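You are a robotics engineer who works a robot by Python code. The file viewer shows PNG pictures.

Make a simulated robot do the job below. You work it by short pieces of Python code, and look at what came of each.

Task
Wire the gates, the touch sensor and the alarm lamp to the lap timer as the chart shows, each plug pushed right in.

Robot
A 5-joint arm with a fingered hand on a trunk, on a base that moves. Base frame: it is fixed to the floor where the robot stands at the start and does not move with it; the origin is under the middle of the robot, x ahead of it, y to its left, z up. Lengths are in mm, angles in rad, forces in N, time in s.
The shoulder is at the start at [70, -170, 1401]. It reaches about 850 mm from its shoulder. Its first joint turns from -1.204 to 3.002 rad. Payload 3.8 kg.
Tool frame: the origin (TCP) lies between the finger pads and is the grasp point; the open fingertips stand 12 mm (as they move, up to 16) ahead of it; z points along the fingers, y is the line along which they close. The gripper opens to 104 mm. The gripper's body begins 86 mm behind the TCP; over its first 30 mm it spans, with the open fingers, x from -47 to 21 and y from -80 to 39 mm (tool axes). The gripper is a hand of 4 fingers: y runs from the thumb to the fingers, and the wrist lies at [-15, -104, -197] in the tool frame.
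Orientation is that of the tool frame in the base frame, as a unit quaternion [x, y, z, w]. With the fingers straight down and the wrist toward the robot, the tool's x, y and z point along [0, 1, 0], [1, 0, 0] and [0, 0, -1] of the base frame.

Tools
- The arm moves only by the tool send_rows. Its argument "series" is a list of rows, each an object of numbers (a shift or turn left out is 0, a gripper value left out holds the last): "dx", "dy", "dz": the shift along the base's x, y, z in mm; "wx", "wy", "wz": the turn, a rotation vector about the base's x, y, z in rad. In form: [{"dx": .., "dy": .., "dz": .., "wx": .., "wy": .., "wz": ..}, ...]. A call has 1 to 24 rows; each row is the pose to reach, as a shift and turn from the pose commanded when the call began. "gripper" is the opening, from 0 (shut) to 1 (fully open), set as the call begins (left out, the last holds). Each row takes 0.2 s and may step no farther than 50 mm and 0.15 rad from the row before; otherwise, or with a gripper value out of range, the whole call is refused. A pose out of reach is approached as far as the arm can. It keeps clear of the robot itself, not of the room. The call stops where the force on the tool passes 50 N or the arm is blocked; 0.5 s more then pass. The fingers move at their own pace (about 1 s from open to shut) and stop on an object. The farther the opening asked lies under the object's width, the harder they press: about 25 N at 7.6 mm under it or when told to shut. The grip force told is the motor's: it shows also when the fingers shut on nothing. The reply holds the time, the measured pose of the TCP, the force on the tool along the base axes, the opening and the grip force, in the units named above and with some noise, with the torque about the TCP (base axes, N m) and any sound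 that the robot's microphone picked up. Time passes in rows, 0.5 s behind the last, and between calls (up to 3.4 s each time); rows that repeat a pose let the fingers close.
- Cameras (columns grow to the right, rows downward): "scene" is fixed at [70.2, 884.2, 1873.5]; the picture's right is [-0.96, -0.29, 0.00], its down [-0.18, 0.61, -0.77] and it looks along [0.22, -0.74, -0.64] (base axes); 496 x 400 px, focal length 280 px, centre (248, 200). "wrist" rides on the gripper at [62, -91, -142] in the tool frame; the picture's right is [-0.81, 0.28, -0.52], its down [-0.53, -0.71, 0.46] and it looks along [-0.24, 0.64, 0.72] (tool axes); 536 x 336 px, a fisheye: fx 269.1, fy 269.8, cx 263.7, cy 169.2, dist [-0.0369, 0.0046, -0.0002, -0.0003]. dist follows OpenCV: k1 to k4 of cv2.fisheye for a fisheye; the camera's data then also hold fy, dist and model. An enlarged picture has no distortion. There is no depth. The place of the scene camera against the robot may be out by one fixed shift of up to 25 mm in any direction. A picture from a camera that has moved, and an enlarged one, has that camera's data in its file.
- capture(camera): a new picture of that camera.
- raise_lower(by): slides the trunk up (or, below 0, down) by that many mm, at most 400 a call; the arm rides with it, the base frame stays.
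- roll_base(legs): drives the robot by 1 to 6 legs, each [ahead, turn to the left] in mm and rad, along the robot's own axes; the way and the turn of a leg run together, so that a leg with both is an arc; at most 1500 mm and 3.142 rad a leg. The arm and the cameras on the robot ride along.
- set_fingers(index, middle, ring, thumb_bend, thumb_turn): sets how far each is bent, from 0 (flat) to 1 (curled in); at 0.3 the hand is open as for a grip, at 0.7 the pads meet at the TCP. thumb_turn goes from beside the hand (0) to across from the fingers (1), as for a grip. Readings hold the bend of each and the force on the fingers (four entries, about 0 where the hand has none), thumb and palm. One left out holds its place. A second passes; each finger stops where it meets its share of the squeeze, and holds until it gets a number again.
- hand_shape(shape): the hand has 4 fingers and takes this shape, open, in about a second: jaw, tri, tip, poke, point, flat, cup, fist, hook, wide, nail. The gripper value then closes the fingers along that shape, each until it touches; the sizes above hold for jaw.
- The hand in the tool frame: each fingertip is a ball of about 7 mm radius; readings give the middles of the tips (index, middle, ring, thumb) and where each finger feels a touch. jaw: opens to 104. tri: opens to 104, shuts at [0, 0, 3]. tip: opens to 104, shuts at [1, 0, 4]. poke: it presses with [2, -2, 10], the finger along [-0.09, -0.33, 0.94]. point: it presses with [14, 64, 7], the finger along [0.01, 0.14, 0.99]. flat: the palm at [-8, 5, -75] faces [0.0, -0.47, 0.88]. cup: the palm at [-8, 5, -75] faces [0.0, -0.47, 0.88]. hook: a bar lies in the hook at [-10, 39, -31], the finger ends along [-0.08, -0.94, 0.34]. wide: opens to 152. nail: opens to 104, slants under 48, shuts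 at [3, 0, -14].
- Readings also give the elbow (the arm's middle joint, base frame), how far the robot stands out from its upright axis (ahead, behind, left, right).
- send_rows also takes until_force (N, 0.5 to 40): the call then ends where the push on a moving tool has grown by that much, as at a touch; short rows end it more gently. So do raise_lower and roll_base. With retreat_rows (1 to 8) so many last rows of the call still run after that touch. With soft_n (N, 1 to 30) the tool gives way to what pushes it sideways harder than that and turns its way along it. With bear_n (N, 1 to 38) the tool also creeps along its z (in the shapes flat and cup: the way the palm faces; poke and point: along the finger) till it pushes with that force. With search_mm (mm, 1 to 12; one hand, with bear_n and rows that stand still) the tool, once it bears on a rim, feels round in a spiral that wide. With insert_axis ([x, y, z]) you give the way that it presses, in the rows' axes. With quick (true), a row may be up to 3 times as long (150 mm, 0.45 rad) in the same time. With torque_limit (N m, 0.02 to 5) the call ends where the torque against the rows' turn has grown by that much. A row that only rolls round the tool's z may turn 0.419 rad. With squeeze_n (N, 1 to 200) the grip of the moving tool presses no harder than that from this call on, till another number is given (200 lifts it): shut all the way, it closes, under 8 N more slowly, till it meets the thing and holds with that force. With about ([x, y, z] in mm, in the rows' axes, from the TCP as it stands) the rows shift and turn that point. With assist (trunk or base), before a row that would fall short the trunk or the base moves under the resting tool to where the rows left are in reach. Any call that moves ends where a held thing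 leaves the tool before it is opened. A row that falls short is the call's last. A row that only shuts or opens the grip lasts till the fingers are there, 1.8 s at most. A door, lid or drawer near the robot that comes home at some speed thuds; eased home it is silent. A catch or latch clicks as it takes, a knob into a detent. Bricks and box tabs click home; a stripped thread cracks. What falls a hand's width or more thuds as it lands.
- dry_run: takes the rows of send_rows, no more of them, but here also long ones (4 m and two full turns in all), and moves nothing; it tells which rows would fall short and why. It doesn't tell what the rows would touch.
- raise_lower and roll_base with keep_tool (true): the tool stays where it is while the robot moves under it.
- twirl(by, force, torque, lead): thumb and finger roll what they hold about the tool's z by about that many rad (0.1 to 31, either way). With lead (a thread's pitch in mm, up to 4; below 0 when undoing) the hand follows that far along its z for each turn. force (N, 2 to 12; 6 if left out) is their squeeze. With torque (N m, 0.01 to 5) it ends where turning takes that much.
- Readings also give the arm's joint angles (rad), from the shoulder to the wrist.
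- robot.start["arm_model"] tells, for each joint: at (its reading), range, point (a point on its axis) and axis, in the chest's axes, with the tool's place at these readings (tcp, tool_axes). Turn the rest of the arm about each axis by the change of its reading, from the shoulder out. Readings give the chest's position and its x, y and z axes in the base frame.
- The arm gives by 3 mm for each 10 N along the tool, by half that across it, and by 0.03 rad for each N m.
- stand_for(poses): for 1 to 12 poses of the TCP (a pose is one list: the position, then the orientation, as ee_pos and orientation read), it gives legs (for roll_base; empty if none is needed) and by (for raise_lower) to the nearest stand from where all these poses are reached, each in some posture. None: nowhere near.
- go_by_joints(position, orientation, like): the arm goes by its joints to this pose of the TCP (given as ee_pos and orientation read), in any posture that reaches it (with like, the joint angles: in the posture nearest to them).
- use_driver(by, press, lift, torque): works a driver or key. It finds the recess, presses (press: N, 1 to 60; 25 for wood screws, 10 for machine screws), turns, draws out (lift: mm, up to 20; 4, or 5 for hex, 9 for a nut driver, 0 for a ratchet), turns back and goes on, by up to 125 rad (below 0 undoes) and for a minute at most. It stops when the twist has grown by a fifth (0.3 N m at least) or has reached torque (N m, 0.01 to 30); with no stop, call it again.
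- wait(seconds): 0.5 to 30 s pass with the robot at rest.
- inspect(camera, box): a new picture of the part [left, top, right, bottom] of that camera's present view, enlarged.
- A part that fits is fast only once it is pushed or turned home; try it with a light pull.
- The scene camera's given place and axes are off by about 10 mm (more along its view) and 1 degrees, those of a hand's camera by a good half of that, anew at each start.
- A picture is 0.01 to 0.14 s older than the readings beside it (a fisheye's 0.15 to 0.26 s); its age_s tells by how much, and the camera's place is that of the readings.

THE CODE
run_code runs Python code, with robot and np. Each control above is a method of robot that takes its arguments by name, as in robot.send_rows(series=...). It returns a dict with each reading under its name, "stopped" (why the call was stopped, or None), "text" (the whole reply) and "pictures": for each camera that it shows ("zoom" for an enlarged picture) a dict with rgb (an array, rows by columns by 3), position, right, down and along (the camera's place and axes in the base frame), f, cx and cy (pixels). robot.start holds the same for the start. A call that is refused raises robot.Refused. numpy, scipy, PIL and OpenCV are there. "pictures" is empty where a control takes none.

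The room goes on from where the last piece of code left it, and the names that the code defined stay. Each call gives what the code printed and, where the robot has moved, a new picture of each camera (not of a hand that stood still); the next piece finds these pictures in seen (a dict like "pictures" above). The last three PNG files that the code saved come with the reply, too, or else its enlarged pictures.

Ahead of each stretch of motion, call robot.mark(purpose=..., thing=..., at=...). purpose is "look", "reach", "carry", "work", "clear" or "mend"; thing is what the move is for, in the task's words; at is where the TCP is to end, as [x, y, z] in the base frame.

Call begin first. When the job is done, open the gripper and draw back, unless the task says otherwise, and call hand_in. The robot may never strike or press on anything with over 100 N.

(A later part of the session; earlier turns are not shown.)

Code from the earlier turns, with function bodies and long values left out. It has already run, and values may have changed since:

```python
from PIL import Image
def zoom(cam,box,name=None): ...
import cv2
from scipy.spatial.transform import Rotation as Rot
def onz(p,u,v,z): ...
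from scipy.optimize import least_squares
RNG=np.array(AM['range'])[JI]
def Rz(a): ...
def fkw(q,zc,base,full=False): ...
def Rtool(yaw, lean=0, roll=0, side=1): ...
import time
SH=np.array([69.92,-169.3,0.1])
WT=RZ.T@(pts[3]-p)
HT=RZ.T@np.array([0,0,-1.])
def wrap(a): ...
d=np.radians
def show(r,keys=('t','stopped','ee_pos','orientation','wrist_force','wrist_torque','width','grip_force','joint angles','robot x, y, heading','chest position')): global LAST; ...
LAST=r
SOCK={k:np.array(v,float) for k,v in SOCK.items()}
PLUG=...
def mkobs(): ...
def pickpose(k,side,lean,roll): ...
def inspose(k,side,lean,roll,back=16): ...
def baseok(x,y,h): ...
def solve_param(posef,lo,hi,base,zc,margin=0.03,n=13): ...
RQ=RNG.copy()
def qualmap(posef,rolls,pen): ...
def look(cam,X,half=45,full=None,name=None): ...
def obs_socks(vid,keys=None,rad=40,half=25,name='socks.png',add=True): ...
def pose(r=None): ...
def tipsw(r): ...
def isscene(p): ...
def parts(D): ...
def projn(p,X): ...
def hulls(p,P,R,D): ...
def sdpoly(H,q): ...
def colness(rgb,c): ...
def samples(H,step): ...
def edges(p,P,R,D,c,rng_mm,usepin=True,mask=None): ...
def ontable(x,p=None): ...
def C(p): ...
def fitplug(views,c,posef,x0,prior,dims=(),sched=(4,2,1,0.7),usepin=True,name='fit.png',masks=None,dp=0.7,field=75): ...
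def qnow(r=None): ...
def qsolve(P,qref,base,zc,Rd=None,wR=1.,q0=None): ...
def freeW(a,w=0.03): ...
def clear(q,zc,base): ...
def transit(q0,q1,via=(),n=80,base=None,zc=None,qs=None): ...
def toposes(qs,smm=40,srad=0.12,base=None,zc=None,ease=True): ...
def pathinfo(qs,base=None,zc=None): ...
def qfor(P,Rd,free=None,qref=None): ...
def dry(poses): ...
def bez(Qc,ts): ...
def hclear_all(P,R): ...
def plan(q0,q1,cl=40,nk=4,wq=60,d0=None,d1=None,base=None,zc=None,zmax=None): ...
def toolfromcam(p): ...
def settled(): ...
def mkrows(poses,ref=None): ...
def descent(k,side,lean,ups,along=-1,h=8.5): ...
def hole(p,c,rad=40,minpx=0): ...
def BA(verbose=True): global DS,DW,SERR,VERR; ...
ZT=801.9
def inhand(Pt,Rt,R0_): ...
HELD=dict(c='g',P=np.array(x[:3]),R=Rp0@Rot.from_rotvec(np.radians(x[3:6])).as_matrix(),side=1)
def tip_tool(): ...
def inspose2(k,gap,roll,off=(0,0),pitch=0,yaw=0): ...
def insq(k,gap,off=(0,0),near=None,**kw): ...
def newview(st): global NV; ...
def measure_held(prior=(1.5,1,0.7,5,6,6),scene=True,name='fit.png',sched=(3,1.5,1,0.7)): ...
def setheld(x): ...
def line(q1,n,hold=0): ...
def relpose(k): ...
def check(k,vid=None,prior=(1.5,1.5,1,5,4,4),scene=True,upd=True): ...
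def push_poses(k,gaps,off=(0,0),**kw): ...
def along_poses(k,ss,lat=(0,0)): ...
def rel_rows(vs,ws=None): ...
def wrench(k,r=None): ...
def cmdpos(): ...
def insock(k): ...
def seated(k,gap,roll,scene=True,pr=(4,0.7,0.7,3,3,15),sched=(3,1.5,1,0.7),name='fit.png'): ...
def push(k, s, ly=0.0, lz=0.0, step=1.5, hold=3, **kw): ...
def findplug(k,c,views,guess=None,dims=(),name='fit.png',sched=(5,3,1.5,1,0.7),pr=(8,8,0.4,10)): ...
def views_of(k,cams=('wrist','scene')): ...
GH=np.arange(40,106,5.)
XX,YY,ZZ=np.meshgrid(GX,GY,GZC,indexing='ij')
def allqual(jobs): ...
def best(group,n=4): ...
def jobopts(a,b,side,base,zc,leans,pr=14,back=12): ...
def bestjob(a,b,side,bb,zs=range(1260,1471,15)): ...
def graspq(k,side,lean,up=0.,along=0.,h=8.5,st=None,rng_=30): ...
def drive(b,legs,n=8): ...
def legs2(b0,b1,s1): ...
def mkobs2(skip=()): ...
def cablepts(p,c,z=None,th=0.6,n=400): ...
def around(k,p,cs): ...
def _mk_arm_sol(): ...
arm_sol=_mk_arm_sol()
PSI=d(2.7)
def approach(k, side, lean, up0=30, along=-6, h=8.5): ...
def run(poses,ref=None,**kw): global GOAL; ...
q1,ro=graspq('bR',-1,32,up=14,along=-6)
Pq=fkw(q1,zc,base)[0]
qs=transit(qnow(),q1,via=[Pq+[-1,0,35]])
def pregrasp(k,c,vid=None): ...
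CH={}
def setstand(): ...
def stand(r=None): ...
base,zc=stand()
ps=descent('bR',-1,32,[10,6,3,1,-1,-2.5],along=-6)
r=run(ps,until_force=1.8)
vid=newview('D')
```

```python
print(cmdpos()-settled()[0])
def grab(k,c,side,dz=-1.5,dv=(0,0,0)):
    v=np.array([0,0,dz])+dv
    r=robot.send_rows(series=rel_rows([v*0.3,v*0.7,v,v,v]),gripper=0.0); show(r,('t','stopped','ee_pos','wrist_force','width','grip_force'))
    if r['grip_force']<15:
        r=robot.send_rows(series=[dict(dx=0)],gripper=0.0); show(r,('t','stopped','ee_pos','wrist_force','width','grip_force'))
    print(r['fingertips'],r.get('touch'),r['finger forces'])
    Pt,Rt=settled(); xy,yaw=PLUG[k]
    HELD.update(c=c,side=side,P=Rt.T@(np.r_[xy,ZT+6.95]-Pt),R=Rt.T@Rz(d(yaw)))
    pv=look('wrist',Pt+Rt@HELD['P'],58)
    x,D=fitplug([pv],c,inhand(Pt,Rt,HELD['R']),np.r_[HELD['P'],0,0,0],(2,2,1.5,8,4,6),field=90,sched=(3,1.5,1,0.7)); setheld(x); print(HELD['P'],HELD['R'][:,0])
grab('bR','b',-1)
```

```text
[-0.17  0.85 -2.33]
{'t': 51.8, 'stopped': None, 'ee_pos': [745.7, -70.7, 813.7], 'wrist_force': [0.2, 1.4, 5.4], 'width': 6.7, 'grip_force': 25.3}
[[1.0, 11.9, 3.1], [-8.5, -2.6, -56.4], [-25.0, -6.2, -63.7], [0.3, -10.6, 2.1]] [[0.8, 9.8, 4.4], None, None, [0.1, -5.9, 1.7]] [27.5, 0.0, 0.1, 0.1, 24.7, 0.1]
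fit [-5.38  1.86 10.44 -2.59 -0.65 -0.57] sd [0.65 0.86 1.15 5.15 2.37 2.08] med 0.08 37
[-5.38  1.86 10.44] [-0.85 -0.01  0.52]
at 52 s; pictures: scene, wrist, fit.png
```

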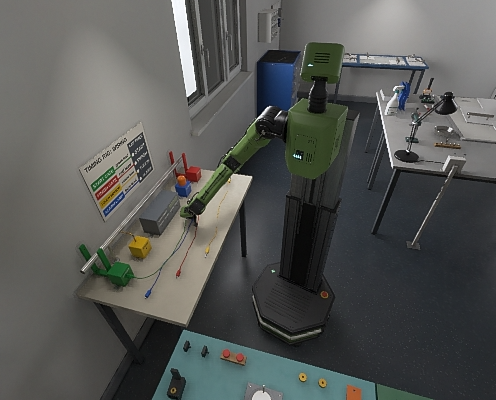

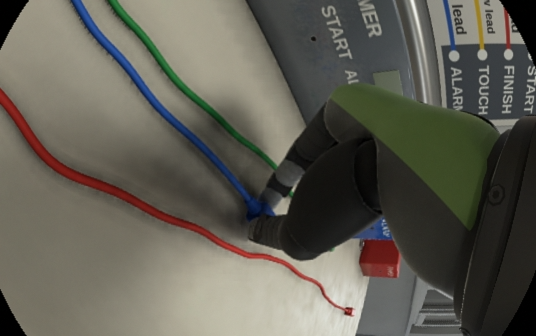

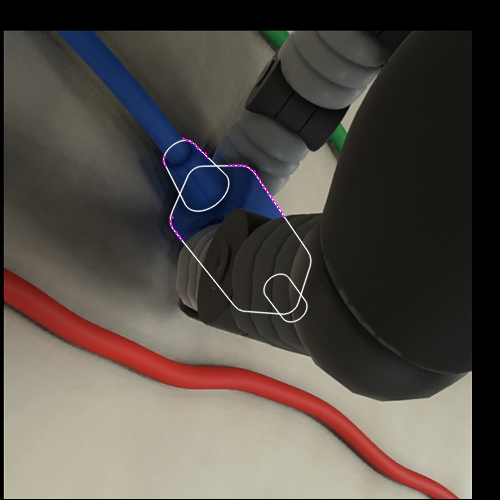

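```python
base,zc=stand()
for Pf in ([655,-470,875],[680,-480,880],[640,-440,880]):
    q=qsolve(np.array(Pf,float),qnow(),base,zc,Rd=Rtool(d(-75),d(32),0,-1)); P,R=fkw(q,zc,base); a=R@HELD['R'][:,0]
    print(Pf,P,q,'pin yaw,pitch',np.degrees([np.arctan2(a[1],a[0]),np.arcsin(a[2])]),'ytool',R[:,1],int(clear(q,zc,base)))
print(insq('ALARM',30),insq('ALARM',-10),insq('ALARM',-20))
```

```text
[655, -470, 875] [628.46  34.13 979.63] [-1.03  1.47  2.29 -1.25  2.54] pin yaw,pitch [-78. -43.] ytool [0.98 0.2  0.03] 181
[680, -480, 880] [648.19  44.43 977.35] [-1.13  1.67  2.23 -1.2   2.77] pin yaw,pitch [-77.7  -43.63] ytool [0.98 0.19 0.04] 178
[640, -440, 880] [612.84  36.47 995.02] [-1.05  1.52  2.37 -1.33  2.59] pin yaw,pitch [-77.23 -43.15] ytool [0.98 0.21 0.04] 196
Traceback (most recent call last):
  File "code69", line 6, in <module>
    print(insq('ALARM',30),insq('ALARM',-10),insq('ALARM',-20))
          ~~~~^^^^^^^^^^^^
  File "code39", line 12, in insq
    s=solve_param(lambda r:inspose2(k,gap,r,off,**kw),*sorted((-30*side,80*side)),base,zc,n=23); s.sort(key=lambda t:abs(t[0]-near)); return s[0][1],s[0][0]
                                                                                                                                             ~^^^
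IndexError: list index out of range
at 52 s; pictures: none, as the robot has not moved
```

```python
def insopts(k,b_,z,gaps=(30,5,-20)):
    side=HELD['side']; out=[]
    for g_ in gaps:
        s=solve_param(lambda r:inspose2(k,g_,r),*sorted((-30*side,80*side)),b_,z,n=23); s.sort(key=lambda t:abs(t[0]-22*side))
        out.append((int(s[0][0]),float(np.minimum(s[0][1]-RQ[:,0],RQ[:,1]-s[0][1]).min().round(2))) if s else None)
    return out
PLUG['gR2']=PLUG['gR']
for s_,t_ in ((0,0),(-100,0),(-200,0),(-260,0),(-200,-10),(-200,-20),(-260,-20),(-200,10),(-260,10),(-150,-25)):
    b_=drive(base,[[s_,d(t_)]])[-1]; print(s_,t_,np.round(b_,2))
    print('    ',[(z,insopts('ALARM',b_,z)) for z in (1340,1401,1450)])
    t=bestjob('gR','tS',-1,b_,range(1280,1471,30)); print('    gR',t[1:] if t else None)
```

```text
0 0 [ 155.6  -153.      1.35]
     [(1340, [(19, -0.04), None, None]), (1401, [None, (-29, 0.08), (-22, 0.21)]), (1450, [(-21, 0.29), None, None])]
    gR (1400, (0.5, 35, -0.9, 3.0, [-0.56, 0.83, 1.25, -1.05, 1.28], [-0.49, 0.93, 1.06, 0.16, 0.31]))
-100 0 [ 133.99 -250.64    1.35]
     [(1340, [None, None, None]), (1401, [(-21, 0.19), (-15, 0.29), None]), (1450, [(-77, 0.04), None, None])]
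    gR (1310, (0.47, 40, 4.1, 5.9, [-0.4, 0.92, 1.46, -1.44, 1.15], [-0.43, 1.07, 1.29, -0.1, 0.4]))
-200 0 [ 112.38 -348.28    1.35]
     [(1340, [(-22, 0.03), (-15, 0.18), (-6, 0.36)]), (1401, [(-2, 0.49), None, None]), (1450, [None, None, None])]
    gR None
-260 0 [  99.42 -406.86    1.35]
     [(1340, [(-6, 0.36), (1, 0.5), None]), (1401, [None, None, None]), (1450, [None, None, None])]
    gR None
-200 -10 [  95.6  -343.53    1.18]
     [(1340, [(12, 0.61), (-68, 0.33), (-65, 0.12)]), (1401, [(-64, 0.22), None, None]), (1450, [None, None, None])]
    gR None
-200 -20 [  79.51 -336.88    1.  ]
     [(1340, [(-59, 0.48), (-58, 0.29), None]), (1401, [(-55, 0.17), None, None]), (1450, [None, None, None])]
    gR None
-260 -20 [  56.69 -392.05    1.  ]
     [(1340, [(-52, 0.21), (-49, -0.14), None]), (1401, [None, None, None]), (1450, [None, None, None])]
    gR None
-200 10 [ 129.6  -351.05    1.53]
     [(1340, [None, None, None]), (1401, [(-20, 0.18), (-16, 0.27), (-9, 0.36)]), (1450, [(-11, 0.43), None, None])]
    gR (1310, (0.38, 40, 7.2, 7.4, [-0.31, 0.9, 1.31, -1.47, 1.2], [-0.34, 1.06, 1.12, -0.09, 0.46]))
-260 10 [ 121.8  -410.47    1.53]
     [(1340, [None, None, (-17, 0.14)]), (1401, [(-11, 0.35), (-7, 0.45), None]), (1450, [(-1, 0.27), None, None])]
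    gR (1280, (0.09, 40, 3.9, 17.3, [-0.08, 0.89, 1.23, -1.53, 1.01], [-0.15, 1.0, 1.01, 0.01, 0.41]))
-150 -25 [  92.75 -287.91    0.92]
     [(1340, [(-59, 0.62), (-58, 0.46), (-57, 0.26)]), (1401, [(-55, 0.36), (-55, 0.13), None]), (1450, [None, None, None])]
    gR None
at 52 s; pictures: none, as the robot has not moved
```

```python
def rootmaps(posef,rolls):
    # per branch of rolls: arrays of roll, margin, slope of the best root
    sh=(len(GH),)+XX.shape; RO=np.full(sh,np.nan); QL=np.full(sh,-1.)
    for ih,hd in enumerate(GH):
        B=Rz(d(hd)); prev=None
        for ro in rolls:
            P,R=posef(ro); dd=(P+R@WT-np.stack([XX,YY,ZZ],-1))@B-SH
            q,r_,ok=arm_sol(dd,B.T@R@HT,B.T@R[:,0],0); mg=np.minimum(q-RQ[:,0],RQ[:,1]-q).min(-1)
            if prev is not None:
                r0,ok0,mg0=prev; m=ok&ok0&(r_*r0<=0); f=r0/(r0-r_+1e-12); sl=abs(r_-r0)/abs(d(ro-pro))
                ql=np.minimum(np.minimum(mg0+(mg-mg0)*f,sl*0.9),0.5); m&=ql>QL[ih]; QL[ih][m]=ql[m]; RO[ih][m]=(pro+(ro-pro)*f)[m]
            prev=(r_,ok,mg);pro=ro
        QL[ih][~baseok(XX,YY,d(hd))]=-1
    return RO,QL
def insqual(posef,side,rlo=-15,rhi=68):
    rolls=np.linspace(rlo,rhi,9)*side; o=[rootmaps(lambda r:posef(g_,r),rolls) for g_ in (35,5,-20)]
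    Q=np.min([a[1] for a in o],0); Q[~(abs(o[0][0]-o[2][0])<18)]=-1; return o[1][0],Q
GX=np.arange(80,381,20.); GY=np.arange(-400,1,20.); GH=np.arange(20,101,5.); GZC=np.arange(1240,1471,20.)
XX,YY,ZZ=np.meshgrid(GX,GY,GZC,indexing='ij')
t=time.time(); roA,qA=insqual(lambda g_,r:inspose2('ALARM',g_,r),-1)
def jobqual(a,b,side,leans):
    out=[]
    for l in leans:
        qp=qualmap(lambda r:pickpose(a,side,l,r),(-12,0,12),lambda r:(12-abs(r))/15)
        ro,qi=insqual(lambda g_,r:inspose(b,side,l,r,g_+36),side); out.append((l,qp,qi,ro))
    return out
JG=jobqual('gR','tS',-1,(30,35,40)); print(time.time()-t)
qG=np.max([np.minimum(o[1],o[2]) for o in JG],0); qG2=np.max([np.minimum(o[1].max(-1),o[2].max(-1)) for o in JG],0)
for nm,Q in (('A',qA.max(-1)),('A+g same z',np.minimum(qA.max(-1),qG.max(-1))),('A+g',np.minimum(qA.max(-1),qG2))):
    print(nm)
    for i in np.argsort(-Q.ravel())[:8]:
        ih,ix,iy=np.unravel_index(i,Q.shape); j=qA[ih,ix,iy].argmax(); print('  ',GH[ih],GX[ix],GY[iy],Q[ih,ix,iy].round(2),'A z',GZC[qA[ih,ix,iy]>qA[ih,ix,iy].max()-0.08][[0,-1]],roA[ih,ix,iy,j].round(),'g z',GZC[qG[ih,ix,iy].argmax()],qG[ih,ix,iy].max().round(2))
```

```text
7.73948335647583
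A
   40.0 300.0 0.0 0.5 A z [1420. 1460.] -66.0 g z 1300.0 0.3
   40.0 260.0 -280.0 0.5 A z [1320. 1460.] -45.0 g z 1240.0 -1.0
   40.0 260.0 -260.0 0.5 A z [1320. 1460.] -47.0 g z 1240.0 -1.0
   40.0 260.0 -240.0 0.5 A z [1320. 1460.] -50.0 g z 1240.0 -1.0
   40.0 300.0 -100.0 0.5 A z [1320. 1460.] -63.0 g z 1240.0 -1.0
   40.0 300.0 -80.0 0.5 A z [1340. 1460.] -66.0 g z 1240.0 0.12
   40.0 300.0 -60.0 0.5 A z [1360. 1460.] -66.0 g z 1260.0 0.18
   40.0 300.0 -40.0 0.5 A z [1380. 1460.] -66.0 g z 1260.0 0.24
A+g same z
   50.0 220.0 -60.0 0.46 A z [1460. 1460.] -67.0 g z 1260.0 0.46
   35.0 180.0 0.0 0.45 A z [1400. 1400.] -67.0 g z 1300.0 0.45
   60.0 280.0 -140.0 0.45 A z [1460. 1460.] -65.0 g z 1300.0 0.45
   40.0 220.0 0.0 0.45 A z [1440. 1440.] -67.0 g z 1320.0 0.45
   45.0 200.0 -40.0 0.44 A z [1440. 1440.] -68.0 g z 1320.0 0.44
   40.0 160.0 -40.0 0.44 A z [1400. 1400.] -68.0 g z 1300.0 0.46
   35.0 120.0 -40.0 0.44 A z [1340. 1340.] -67.0 g z 1260.0 0.44
   40.0 180.0 -40.0 0.44 A z [1400. 1420.] -68.0 g z 1300.0 0.44
A+g
   45.0 200.0 -60.0 0.5 A z [1440. 1440.] -66.0 g z 1320.0 0.42
   45.0 200.0 -80.0 0.5 A z [1420. 1440.] -66.0 g z 1300.0 0.41
   30.0 200.0 0.0 0.5 A z [1360. 1420.] -67.0 g z 1260.0 0.33
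   50.0 180.0 -120.0 0.5 A z [1420. 1420.] -67.0 g z 1300.0 0.42
   40.0 260.0 0.0 0.5 A z [1440. 1460.] -66.0 g z 1300.0 0.37
   40.0 260.0 -20.0 0.5 A z [1420. 1460.] -66.0 g z 1300.0 0.37
   45.0 260.0 -20.0 0.5 A z [1460. 1460.] -65.0 g z 1320.0 0.4
   50.0 260.0 -60.0 0.5 A z [1460. 1460.] -65.0 g z 1280.0 0.44
at 52 s; pictures: none, as the robot has not moved
```

```python
GX=np.arange(80,301,20.); GY=np.arange(-460,-99,20.); GH=np.arange(40,116,5.); GZC=np.arange(1200,1471,20.)
XX,YY,ZZ=np.meshgrid(GX,GY,GZC,indexing='ij')
roA,qA=insqual(lambda g_,r:inspose2('ALARM',g_,r),-1)
JQ={a:jobqual(a,b,-1,(30,35,40)) for a,b in (('gR','tS'),('rR','FINISH'),('yR','tT'))}
q1_={a:np.max([np.minimum(o[1],o[2]) for o in J],0) for a,J in JQ.items()}; q2_={a:np.max([np.minimum(o[1].max(-1),o[2].max(-1)) for o in J],0) for a,J in JQ.items()}
def line_(ih,ix,iy):
    j=qA[ih,ix,iy].argmax(); return f"{GH[ih]:.0f} {GX[ix]:.0f} {GY[iy]:.0f} A {qA[ih,ix,iy,j]:.2f} z{GZC[j]:.0f} roll {roA[ih,ix,iy,j]:.0f} at1400 {qA[ih,ix,iy,10]:.2f} | "+' '.join(f"{a} {q1_[a][ih,ix,iy].max():.2f} z{GZC[q1_[a][ih,ix,iy].argmax()]:.0f} ({q2_[a][ih,ix,iy]:.2f})" for a in JQ)
for nm,Q in (('A+g',np.minimum(qA.max(-1),q2_['gR'])),('all',np.minimum(qA.max(-1),np.min(list(q2_.values()),0)))):
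    Q=Q.copy(); Q[:,:,GY>-240]=-1; print(nm)
    for i in np.argsort(-Q.ravel())[:8]: print('  ',line_(*np.unravel_index(i,Q.shape)))
print('arcs')
for s_ in (-150,-220):
    for t_ in (-25,-15,0,10,20,30):
        b_=drive(base,[[s_,d(t_)]])[-1]; print('  ',s_,t_,line_(abs(GH-np.degrees(b_[2])).argmin(),abs(GX-b_[0]).argmin(),abs(GY-b_[1]).argmin()))
```

```text
A+g
   85 220 -420 A 0.49 z1460 roll -9 at1400 0.27 | gR 0.26 z1300 (0.50) rR 0.27 z1460 (0.34) yR 0.23 z1360 (0.23)
   60 160 -240 A 0.47 z1400 roll -68 at1400 0.47 | gR 0.43 z1280 (0.48) rR 0.08 z1360 (0.08) yR 0.16 z1340 (0.16)
   90 200 -440 A 0.45 z1460 roll -10 at1400 0.22 | gR 0.47 z1340 (0.50) rR 0.30 z1460 (0.30) yR 0.27 z1400 (0.27)
   85 200 -400 A 0.45 z1460 roll -9 at1400 0.23 | gR 0.36 z1320 (0.50) rR 0.26 z1460 (0.32) yR 0.22 z1380 (0.22)
   65 200 -260 A 0.47 z1440 roll -66 at1400 -1.00 | gR 0.41 z1300 (0.45) rR 0.11 z1400 (0.25) yR -0.01 z1340 (0.01)
   90 220 -440 A 0.44 z1460 roll -12 at1400 0.21 | gR 0.48 z1360 (0.50) rR 0.30 z1460 (0.30) yR 0.25 z1380 (0.25)
   85 220 -400 A 0.44 z1460 roll -11 at1400 0.22 | gR 0.41 z1340 (0.50) rR 0.24 z1460 (0.32) yR 0.17 z1360 (0.17)
   90 200 -460 A 0.44 z1440 roll -10 at1400 0.27 | gR 0.36 z1320 (0.48) rR 0.32 z1460 (0.32) yR 0.31 z1380 (0.31)
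all
   90 180 -460 A 0.40 z1440 roll -7 at1400 0.29 | gR 0.38 z1300 (0.38) rR 0.33 z1460 (0.33) yR 0.36 z1400 (0.36)
   80 180 -420 A 0.49 z1420 roll -1 at1400 0.42 | gR 0.27 z1260 (0.33) rR 0.28 z1440 (0.41) yR 0.33 z1360 (0.33)
   80 200 -440 A 0.50 z1420 roll -1 at1400 0.45 | gR 0.20 z1240 (0.33) rR 0.26 z1440 (0.43) yR 0.33 z1340 (0.33)
   85 200 -460 A 0.50 z1440 roll -3 at1400 0.39 | gR 0.19 z1240 (0.32) rR 0.30 z1460 (0.39) yR 0.35 z1360 (0.35)
   75 180 -400 A 0.40 z1380 roll -2 at1400 0.40 | gR 0.27 z1240 (0.34) rR 0.25 z1420 (0.37) yR 0.32 z1340 (0.32)
   80 160 -400 A 0.40 z1400 roll -4 at1400 0.40 | gR 0.30 z1260 (0.34) rR 0.24 z1420 (0.33) yR 0.31 z1380 (0.31)
   90 160 -460 A 0.38 z1420 roll -7 at1400 0.32 | gR 0.08 z1200 (0.44) rR 0.31 z1460 (0.31) yR 0.37 z1400 (0.37)
   85 160 -440 A 0.39 z1400 roll -6 at1400 0.39 | gR 0.17 z1200 (0.32) rR 0.31 z1440 (0.31) yR 0.35 z1380 (0.35)
arcs
   -150 -25 55 100 -280 A 0.48 z1300 roll -65 at1400 -1.00 | gR -1.00 z1200 (-1.00) rR -1.00 z1200 (-1.00) yR 0.42 z1320 (0.47)
   -150 -15 65 100 -300 A -1.00 z1200 roll nan at1400 -1.00 | gR 0.36 z1200 (0.37) rR -1.00 z1200 (-1.00) yR 0.31 z1340 (0.39)
   -150 0 80 120 -300 A 0.13 z1380 roll -16 at1400 -1.00 | gR 0.50 z1300 (0.50) rR 0.12 z1400 (0.12) yR 0.20 z1400 (0.23)
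   -150 10 90 140 -300 A 0.13 z1420 roll -22 at1400 0.02 | gR 0.50 z1380 (0.50) rR 0.09 z1420 (0.09) yR 0.14 z1420 (0.14)
   -150 20 100 140 -300 A 0.03 z1420 roll -29 at1400 -0.08 | gR 0.29 z1420 (0.37) rR -0.03 z1400 (-0.03) yR 0.14 z1440 (0.14)
   -150 30 110 160 -300 A -0.06 z1420 roll -35 at1400 -0.15 | gR 0.21 z1440 (0.21) rR -0.06 z1400 (-0.06) yR 0.08 z1440 (0.08)
   -220 -25 55 80 -360 A 0.39 z1240 roll -58 at1400 -1.00 | gR -1.00 z1200 (-1.00) rR -1.00 z1200 (0.12) yR 0.40 z1220 (0.47)
   -220 -15 65 80 -360 A -1.00 z1200 roll nan at1400 -1.00 | gR -1.00 z1200 (-1.00) rR -1.00 z1200 (-1.00) yR 0.25 z1280 (0.43)
   -220 0 80 100 -360 A -1.00 z1200 roll nan at1400 -1.00 | gR -1.00 z1200 (-1.00) rR 0.09 z1380 (0.09) yR 0.13 z1340 (0.36)
   -220 10 90 120 -380 A 0.20 z1400 roll -14 at1400 0.20 | gR 0.42 z1320 (0.50) rR 0.12 z1420 (0.12) yR 0.21 z1400 (0.35)
   -220 20 100 140 -380 A 0.11 z1420 roll -22 at1400 -0.00 | gR 0.26 z1380 (0.33) rR 0.05 z1420 (0.05) yR 0.15 z1420 (0.30)
   -220 30 110 160 -380 A 0.07 z1440 roll -27 at1400 -0.12 | gR 0.10 z1420 (0.17) rR -0.01 z1420 (-0.01) yR 0.14 z1440 (0.21)
at 52 s; pictures: none, as the robot has not moved
```

```python
S0=C(robot.start['pictures']['scene']); print('white table corner',onz(S0,382,146,800),onz(S0,376,92,800),'leg',onz(S0,372,234,0))
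bnow=np.array(LAST['robot x, y, heading']); off=np.array(base)-bnow
B3=np.array([172,-425,d(82)])
def legs3(b0_,b1_,s1):
    f=lambda v:(np.array(drive(b0_,[[s1,v[0]],[v[1],v[2]]],30)[-1])-b1_)*[1,1,300]
    s=least_squares(f,[0.4,-100,-0.3]); return [[float(s1),round(float(s.x[0]),3)],[round(float(s.x[1]),1),round(float(s.x[2]),3)]]
qlift=qsolve(settled()[0]+[-15,-70,60],qnow(),base,zc); P,R=fkw(qlift,zc,base); a=R@HELD['R'][:,0]; print(qlift,P,np.degrees([np.arctan2(a[1],a[0]),np.arcsin(a[2])]))
for s1 in (-140,-180,-220):
    legs=legs3(bnow,B3,s1); print(legs,[(fkw(qlift,zc,np.array(b)+off)[0][:2].round().tolist(),int(clear(qlift,zc,np.array(b)+off))) for b in drive(bnow,legs,3)])
b3=B3+off
print(insopts('ALARM',b3,zc,(40,25,5,-10,-20,-28)))
for Pf in ([690,-480,875],[660,-470,875]):
    q=qsolve(np.array(Pf,float),qlift,b3,zc); P,R=fkw(q,zc,b3); a=R@HELD['R'][:,0]; print(P,q,np.degrees([np.arctan2(a[1],a[0]),np.arcsin(a[2])]))
```

```text
white table corner [ -272.17 -1233.91   800.  ] [ -252.61 -2470.35   800.  ] leg [ -395.87 -1098.7      0.  ]
[-0.35  0.75  1.46 -1.76  1.09] [ 730.02 -140.27  875.47] [-92.71  18.47]
[[-140.0, 0.478], [-136.6, -0.402]] [([714.0, -96.0], 68), ([692.0, -54.0], 68), ([663.0, -16.0], 68), ([704.0, -131.0], 68), ([730.0, -250.0], 68), ([739.0, -371.0], 68)]
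[[-180.0, 0.489], [-96.9, -0.413]] [([712.0, -107.0], 68), ([689.0, -76.0], 68), ([662.0, -50.0], 68), ([702.0, -153.0], 68), ([728.0, -261.0], 68), ([739.0, -371.0], 68)]
[[-220.0, 0.5], [-57.1, -0.424]] [([710.0, -118.0], 68), ([687.0, -99.0], 68), ([661.0, -84.0], 68), ([700.0, -176.0], 68), ([727.0, -272.0], 68), ([739.0, -371.0], 68)]
[(-9, 0.4), (-7, 0.43), (-4, 0.48), (-1, 0.52), (0, 0.56), (2, 0.51)]
[ 690. -480.  875.] [-0.49  0.69  1.44 -1.9   1.07] [-93.2   34.46]
[ 660.01 -470.    874.99] [-0.48  0.65  1.5  -1.98  1.06] [-92.94  34.79]
at 52 s; pictures: none, as the robot has not moved
```

```python
Pt,Rt=settled(); qlift=qsolve(Pt+[-5,-80,58],qnow(),base,zc,Rd=Rt); print(qlift)
qs=transit(qnow(),qlift,via=[Pt+[0,-6,25]]); pathinfo(qs); ps=toposes(qs,smm=20)
robot.mark(purpose='carry',thing='blue lead plug to ALARM lamp',at=[835,-272,846])
r=run(ps,ref='cmd'); print(r['finger forces'],r.get('touch'))
if r['width']>3:
    legs=legs3(np.array(LAST['robot x, y, heading']),B3,-220); r=robot.roll_base(legs=legs); show(r); setstand(); print(r['finger forces'],r.get('touch'))
def tabview(box=[95,160,255,310],name='tab.png'):
    a=zoom('scene',box,'s_tab2'); Image.fromarray(a['rgb']).resize((992,800),Image.LANCZOS).save(name); return C(a)
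T2=tabview()
```

```text
[-0.64  0.87  1.67 -1.5   1.43]
clear [8, 16, 23, 30, 36, 42, 47, 52, 56, 60, 64, 67, 69, 71, 71] margin [0.52 1.09 0.84 0.5  1.57] maxstep 0.006
{'t': 53.7, 'stopped': None, 'ee_pos': [740.4, -150.9, 873.9], 'wrist_force': [0.2, -0.1, 1.0], 'width': 8.0, 'grip_force': 11.2, 'joint angles': [-0.641, 0.869, 0.0, 1.669, 0.0, -1.501, 1.433], 'chest position': [156.1, -152.3, 1400.8]}
settled [ 741.36 -149.55  875.38] err [1.37 0.72 1.93] [-0.1  -0.16 -0.06]
[11.6, 0.0, 0.0, 0.0, 11.6, 0.1] [[0.9, 8.1, 4.6], None, None, [0.8, -6.8, 2.2]]
{'t': 57.2, 'stopped': None, 'ee_pos': [751.6, -382.5, 873.8], 'orientation': [0.619, 0.723, -0.175, 0.253], 'wrist_force': [0.5, 0.7, -0.4], 'wrist_torque': [0.02, 0.01, 0.03], 'width': 8.1, 'grip_force': 11.2, 'joint angles': [-0.641, 0.867, 0.0, 1.667, 0.0, -1.501, 1.433], 'robot x, y, heading': [167.9, -433.3, 1.433], 'chest position': [168.1, -431.5, 1402.3]}
[11.1, 0.0, 0.0, 0.1, 11.1, 0.1] [[1.7, 7.9, 3.9], None, None, [0.7, -6.7, 3.3]]
at 57 s; pictures: scene, wrist, tab.png
```

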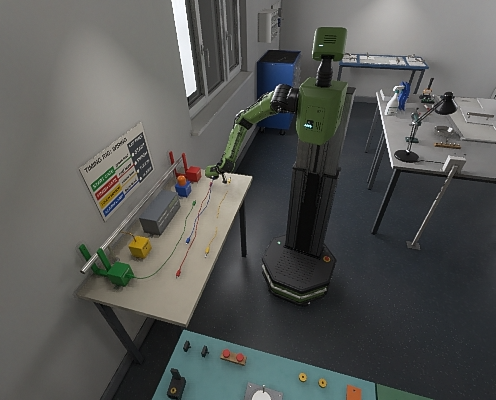

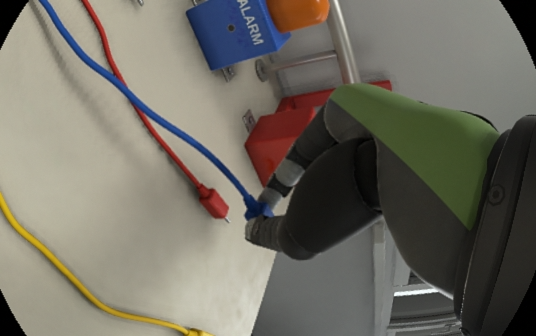

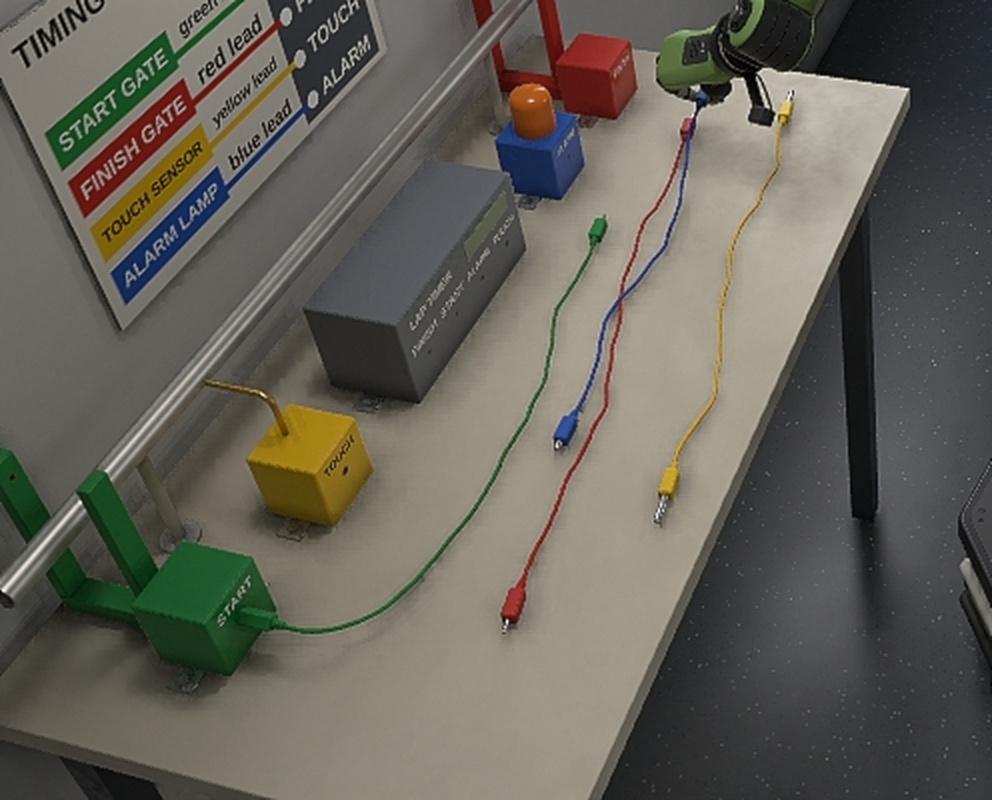

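```python
vid=newview('E'); g=obs_socks(vid,['ALARM','tT','FINISH'])
def cablemap(cols='bgry',box=(110,165,250,305)):
    out={c:[] for c in cols}; x0,y0,x1,y1=box; xm,ym=(x0+x1)//2,(y0+y1)//2
    for bx in ([x0,ym-5,xm+15,y1],[xm-25,(y0+ym)//2,x1-10,(ym+y1)//2],[xm-10,y0,x1,ym]):
        p=zoom('scene',bx); Cp=C(p)
        for c in cols:
            col=colness(p['rgb'],c); v,u=np.where(col>0.45)
            if c=='r': k_=colness(p['rgb'],'y')[v,u]<0.45; v,u=v[k_],u[k_]
            dd=((u+0.5-p['cx'])/p['f'])[:,None]*Cp['right']+((v+0.5-p['cy'])/p['f'])[:,None]*Cp['down']+Cp['along']
            X=Cp['position']+dd*((ZT+2-Cp['position'][2])/dd[:,2])[:,None]; out[c].append(X[(X[:,0]<850)&(X[:,0]>500)&(X[:,1]>-570)])
    out={c:np.vstack(v) for c,v in out.items()}
    im=np.full((420,1060,3),235,'uint8')
    for y in range(-500,500,100): cv2.line(im,(480-y,0),(480-y,420),(200,200,200)); cv2.putText(im,str(y),(482-y,415),0,0.4,(0,0,0))
    for x_ in range(500,900,50): cv2.line(im,(0,900-x_),(1060,900-x_),(200,200,200)); cv2.putText(im,str(x_),(0,898-x_),0,0.4,(0,0,0))
    for c,X in out.items():
        for P in X: cv2.circle(im,(int(480-P[1]),int(900-P[0])),0,{'b':(30,60,200),'g':(20,140,40),'r':(210,30,30),'y':(210,170,0)}[c],-1)
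    for k,P in SOCK.items(): cv2.circle(im,(int(480-P[1]),int(900-P[0])),3,(0,0,0),-1); cv2.putText(im,k,(int(465-P[1]),int(893-P[0])),0,0.4,(0,0,0))
    Image.fromarray(im).resize((1590,630)).save('map.png'); return out
CM=cablemap()
s=BA()
```

```text
ALARM res px [ -7.88 -12.69] mm [-0.88 -1.41] size [5.99 7.75]
cost 29.9 n 202 max 1.7 DS [-0.32 -1.7   0.02] [-19.31   1.03  -7.25] DW [-0.7  -0.74  0.29] [4.89 1.42 6.75] sd [0.14 0.13 0.11] [0.66 0.63 0.58]
START [839.7 369.6 842.3]; TOUCHs [847.6 210.1 842.1]; tF [855.4  53.8 842.2]; tS [858.   -2.2 842.1]; tA [860.6 -58.1 842.1]; tT [ 863.2 -114.1  842. ]; ALARM [ 871.2 -269.7  842.2]; FINISH [ 878.3 -429.   842.2]
{'A': [-0.2, 0.3, -1.6], 'B': [-3.5, -4.3, -0.0], 'C': [1.1, -2.1, 0.0], 'D': [2.4, 0.1, -1.6], 'E': [0.0, 0.0, 0.0]}
timer yaw 2.69 56.04
at 57 s; pictures: socks.png, map.png
```

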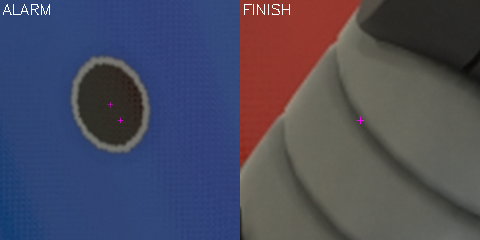

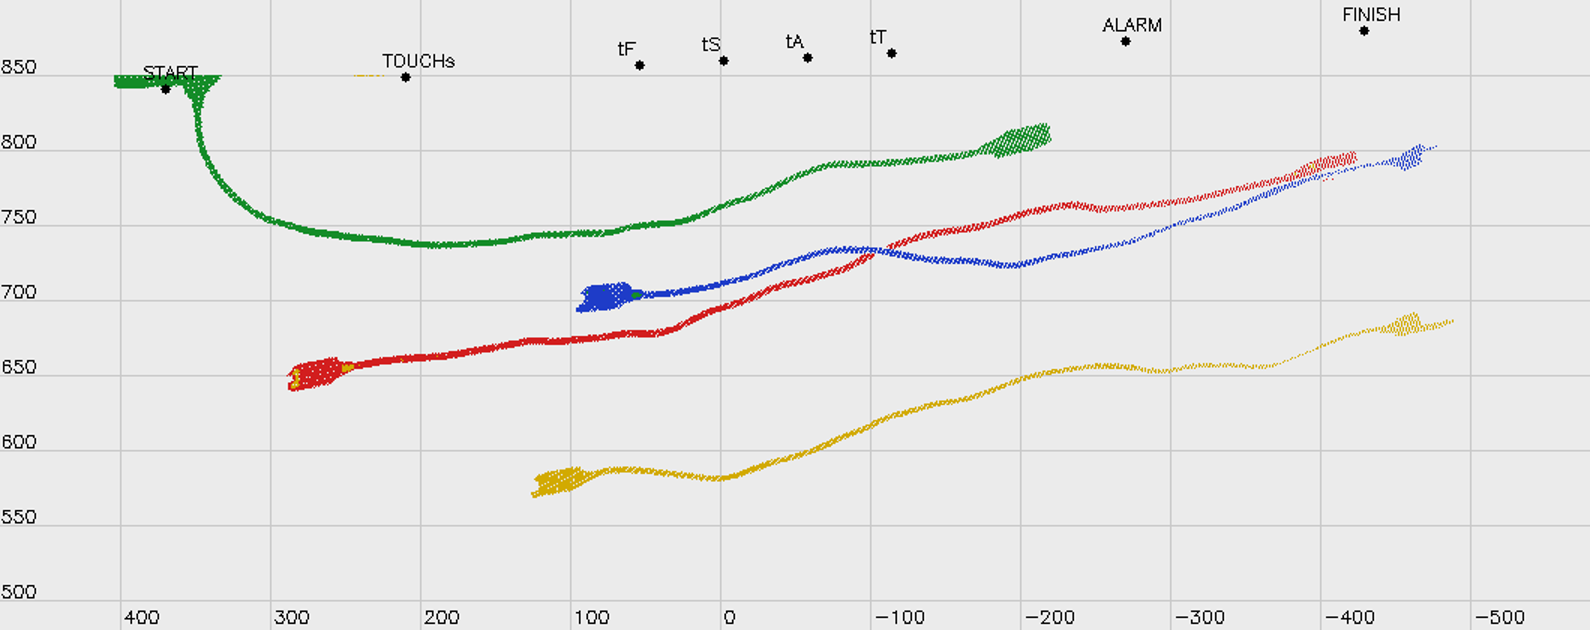

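```python
base,zc=stand(); Pt,Rt=settled()
pv=look('wrist',Pt+Rt@HELD['P'],58); pv['vid']=vid
x,D=fitplug([pv],'b',inhand(Pt,Rt,HELD['R']),np.r_[HELD['P'],0,0,0],(2,2,1.5,8,5,6),field=90,sched=(3,1.5,1,0.7)); setheld(x); print(HELD['P'],HELD['R'][:,0])
qfar=qsolve(Pt+[2,-108,0],qnow(),base,zc,Rd=Rz(d(12))@Rt); q2,ro=insq('ALARM',28,off=(0,42)); print(qfar,q2,ro)
qa=transit(qnow(),qfar,n=40); qb=transit(qfar,q2,via=[[765,-400,888]],n=70,qs=(0,0.8)); pathinfo(qa+qb)
ps=toposes(qa,smm=25)+toposes(qb,smm=30,srad=0.11); dry(ps)
def pinyaw(R): a=R@HELD['R'][:,0]; return np.degrees([np.arctan2(a[1],a[0]),np.arcsin(a[2])]).round().tolist()
print([(p[0].round().tolist(),pinyaw(p[1])) for p in ps[::2]])
```

```text
fit [-4.61  1.13 11.04  0.29  1.95 -1.03] sd [0.51 0.78 1.13 4.05 1.39 1.24] med 0.08 51
[-4.61  1.13 11.04] [-0.84 -0.03  0.55]
[-1.08  1.03  1.72 -1.18  1.69] [-0.91  1.26  1.53 -0.32  0.67] -14.999487783789426
clear [73, 73, 73, 73, 72, 73, 74, 74, 72, 71, 72, 71, 56, 54] margin [0.02 1.21 0.74 0.51 1.31] maxstep 0.024
23 rows: would fall short: row 21 (row 21: the arm can't take that pose from this posture; short by 16.0 mm and 0.052 rad; another posture of the arm reaches the last pose; with assist the robot looks for a place from which the rows are in reach)
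fingertips at the last pose, as now bent (base frame): [[810.0, -262.0, 882.0], [783.0, -263.0, 942.0], [794.0, -260.0, 956.0], [811.0, -284.0, 889.0]]
[([751.0, -395.0, 875.0], [-81.0, 3.0]), ([752.0, -437.0, 875.0], [-77.0, 2.0]), ([752.0, -478.0, 875.0], [-73.0, 2.0]), ([753.0, -480.0, 877.0], [-70.0, 3.0]), ([756.0, -455.0, 881.0], [-59.0, 4.0]), ([759.0, -434.0, 885.0], [-48.0, 6.0]), ([762.0, -415.0, 887.0], [-36.0, 6.0]), ([766.0, -394.0, 888.0], [-24.0, 6.0]), ([771.0, -372.0, 889.0], [-12.0, 5.0]), ([779.0, -347.0, 890.0], [-0.0, 4.0]), ([795.0, -303.0, 891.0], [7.0, 1.0]), ([809.0, -272.0, 891.0], [3.0, -0.0])]
at 57 s; pictures: scene, wrist, fit.png
```

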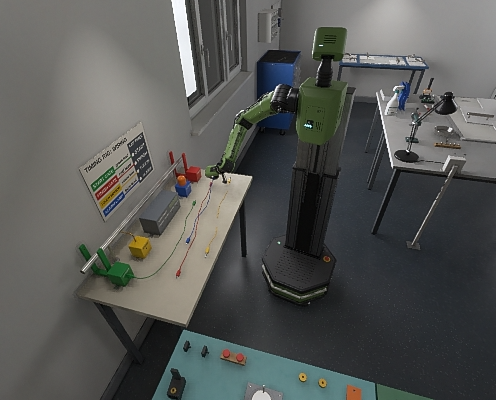

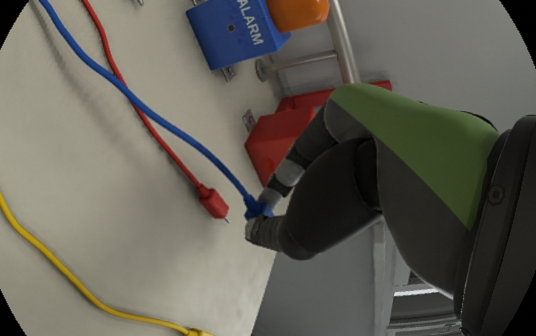

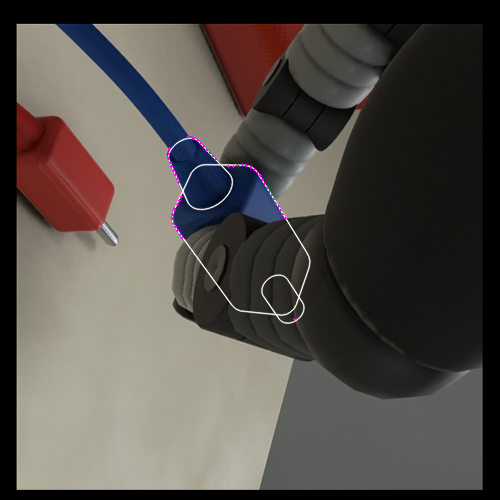

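```python
qfar=qsolve(Pt+[2,-108,0],qnow(),base,zc,Rd=Rt); print(qfar)
qa=transit(qnow(),qfar,n=40); qb=plan(qfar,q2,cl=45,zmax=915); pathinfo(qa+qb)
ps=toposes(qa,smm=27)+toposes(qb,smm=30,srad=0.11); dry(ps)
print([(p[0].round().tolist(),pinyaw(p[1])) for p in ps[::2]])
```

```text
[-0.99  0.96  1.7  -1.32  1.72]
path [[753, -489, 875], [762, -461, 872], [771, -434, 870], [779, -407, 869], [787, -380, 870], [793, -353, 873], [799, -326, 877], [804, -300, 883], [808, -275, 890]]
clear [73, 72, 72, 72, 72, 69, 65, 62, 61, 62, 62, 58, 55, 54] margin [0.17 1.27 0.81 0.51 1.28] maxstep 0.012
20 rows: every row is in reach
fingertips at the last pose, as now bent (base frame): [[810.0, -262.0, 882.0], [783.0, -263.0, 942.0], [794.0, -260.0, 956.0], [811.0, -284.0, 889.0]]
[([751.0, -397.0, 875.0], [-82.0, 3.0]), ([752.0, -450.0, 875.0], [-81.0, 2.0]), ([753.0, -489.0, 875.0], [-81.0, 2.0]), ([761.0, -465.0, 872.0], [-73.0, 3.0]), ([771.0, -434.0, 870.0], [-61.0, 2.0]), ([781.0, -402.0, 869.0], [-49.0, 2.0]), ([789.0, -371.0, 871.0], [-37.0, 1.0]), ([796.0, -340.0, 875.0], [-25.0, 0.0]), ([802.0, -310.0, 881.0], [-13.0, -0.0]), ([808.0, -280.0, 889.0], [-0.0, -0.0])]
at 57 s; pictures: scene, wrist
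```

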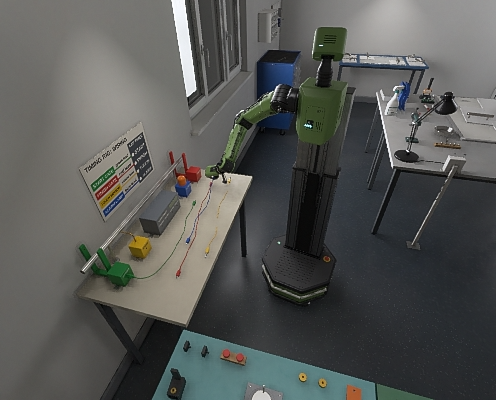

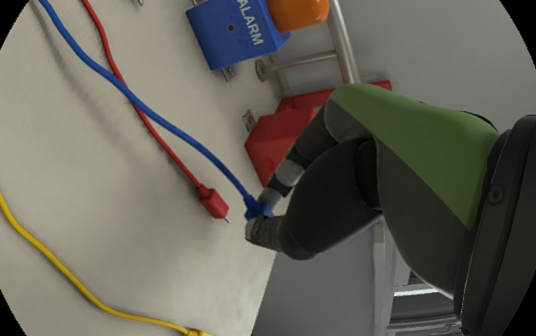

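```python
def qsolve_m(P,qref,Rd,mg=0.15,wR=40):
    base,zc=stand()
    def f(q):
        p,R=fkw(q,zc,base); return np.r_[p-P,Rot.from_matrix(R@Rd.T).as_rotvec()*wR]
    return least_squares(f,np.clip(qref,RNG[:,0]+mg+1e-3,RNG[:,1]-mg-1e-3),bounds=(RNG[:,0]+mg,RNG[:,1]-mg)).x
from scipy.interpolate import CubicSpline
def spline(Qs,n=90):
    base,zc=stand(); Qs=np.array(Qs); P=np.array([fkw(q,zc,base)[0] for q in Qs]); s=np.r_[0,np.cumsum(np.linalg.norm(np.diff(P,axis=0),axis=1)+150*np.linalg.norm(np.diff(Qs,axis=0),axis=1))]
    return list(CubicSpline(s/s[-1],Qs,bc_type='natural')(np.linspace(0,1,n)))
qv=qsolve_m(np.array([772,-455,880.]),qfar,Rz(d(48))@Rt); P,R=fkw(qv,zc,base); print(qv,P,pinyaw(R))
qv2=qsolve_m(np.array([795,-365,886.]),qv,Rz(d(72))@Rt); P,R=fkw(qv2,zc,base); print(qv2,P,pinyaw(R))
qb=spline([qfar,qv,qv2,q2]); pathinfo(qa+qb)
ps=toposes(qa,smm=27)+toposes(qb,smm=30,srad=0.115); dry(ps); print([(p[0].round().tolist(),pinyaw(p[1])) for p in ps[4::2]])
```

```text
[-1.    1.05  1.69 -1.1   1.17] [ 772.63 -453.11  878.26] [-49.0, 12.0]
[-1.    1.21  1.66 -0.75  0.95] [ 795.57 -362.94  883.78] [-22.0, 6.0]
clear [73, 72, 72, 72, 72, 70, 67, 66, 67, 69, 65, 58, 56, 54] margin [0.14 1.27 0.81 0.51 1.28] maxstep 0.025
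20 rows: every row is in reach
fingertips at the last pose, as now bent (base frame): [[810.0, -262.0, 882.0], [783.0, -263.0, 942.0], [794.0, -260.0, 956.0], [811.0, -284.0, 889.0]]
[([753.0, -489.0, 875.0], [-81.0, 2.0]), ([756.0, -483.0, 875.0], [-74.0, 6.0]), ([763.0, -472.0, 876.0], [-62.0, 10.0]), ([771.0, -456.0, 878.0], [-50.0, 12.0]), ([784.0, -423.0, 881.0], [-37.0, 11.0]), ([794.0, -374.0, 883.0], [-25.0, 7.0]), ([801.0, -326.0, 885.0], [-13.0, 3.0]), ([807.0, -283.0, 889.0], [-0.0, 0.0])]
at 57 s; pictures: scene, wrist
```

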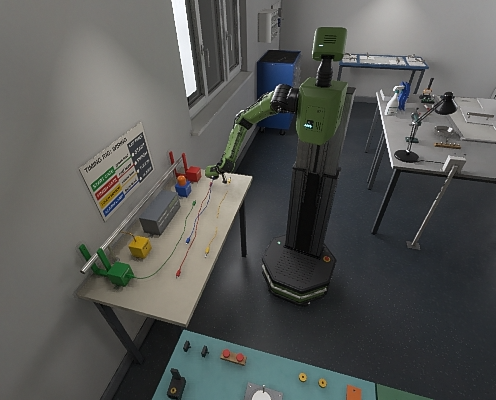

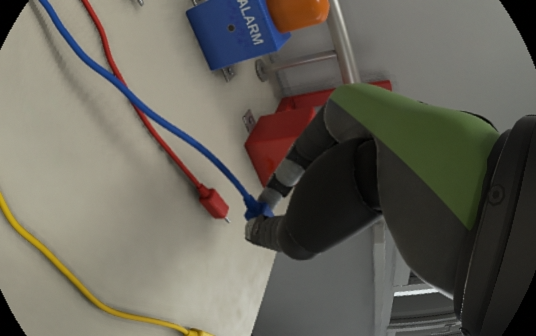

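```python
r=run(ps,ref='cmd'); print(r['finger forces'],r.get('touch'))
vid=newview('E'); g=obs_socks(vid,['ALARM','tT','FINISH','tA'])
T2=tabview()
views=check('ALARM',vid,prior=(1.5,1.5,1,6,5,5))
```

```text
{'t': 61.6, 'stopped': None, 'ee_pos': [810.8, -269.5, 891.0], 'wrist_force': [0.2, -0.2, -0.1], 'width': 7.2, 'grip_force': 11.1, 'joint angles': [-0.918, 1.279, 0.0, 1.531, 0.0, -0.314, 0.691], 'chest position': [168.2, -431.2, 1402.3]}
settled [ 810.56 -267.99  893.19] err [1.84 4.28 2.03] [ 0.24  0.42 -0.04]
[13.0, 0.0, 0.1, 0.0, 12.9, 0.1] [[1.8, 7.8, 4.3], None, None, [0.3, -5.5, 3.1]]
ALARM res px [8.6  0.97] mm [1.01 0.11] size [4.84 6.79]
fit [-4.62  1.02  9.17 -4.74 -2.45  4.14] sd [0.51 0.33 0.54 4.5  1.75 1.51] med 0.33 73
tip rel [-27.09   6.43  46.06] yaw,pitch [4.59 0.94] held [-4.62  1.02  9.17] [-0.86  0.04  0.51]
at 62 s; pictures: scene, wrist, tab.png, fit.png, near.png
```

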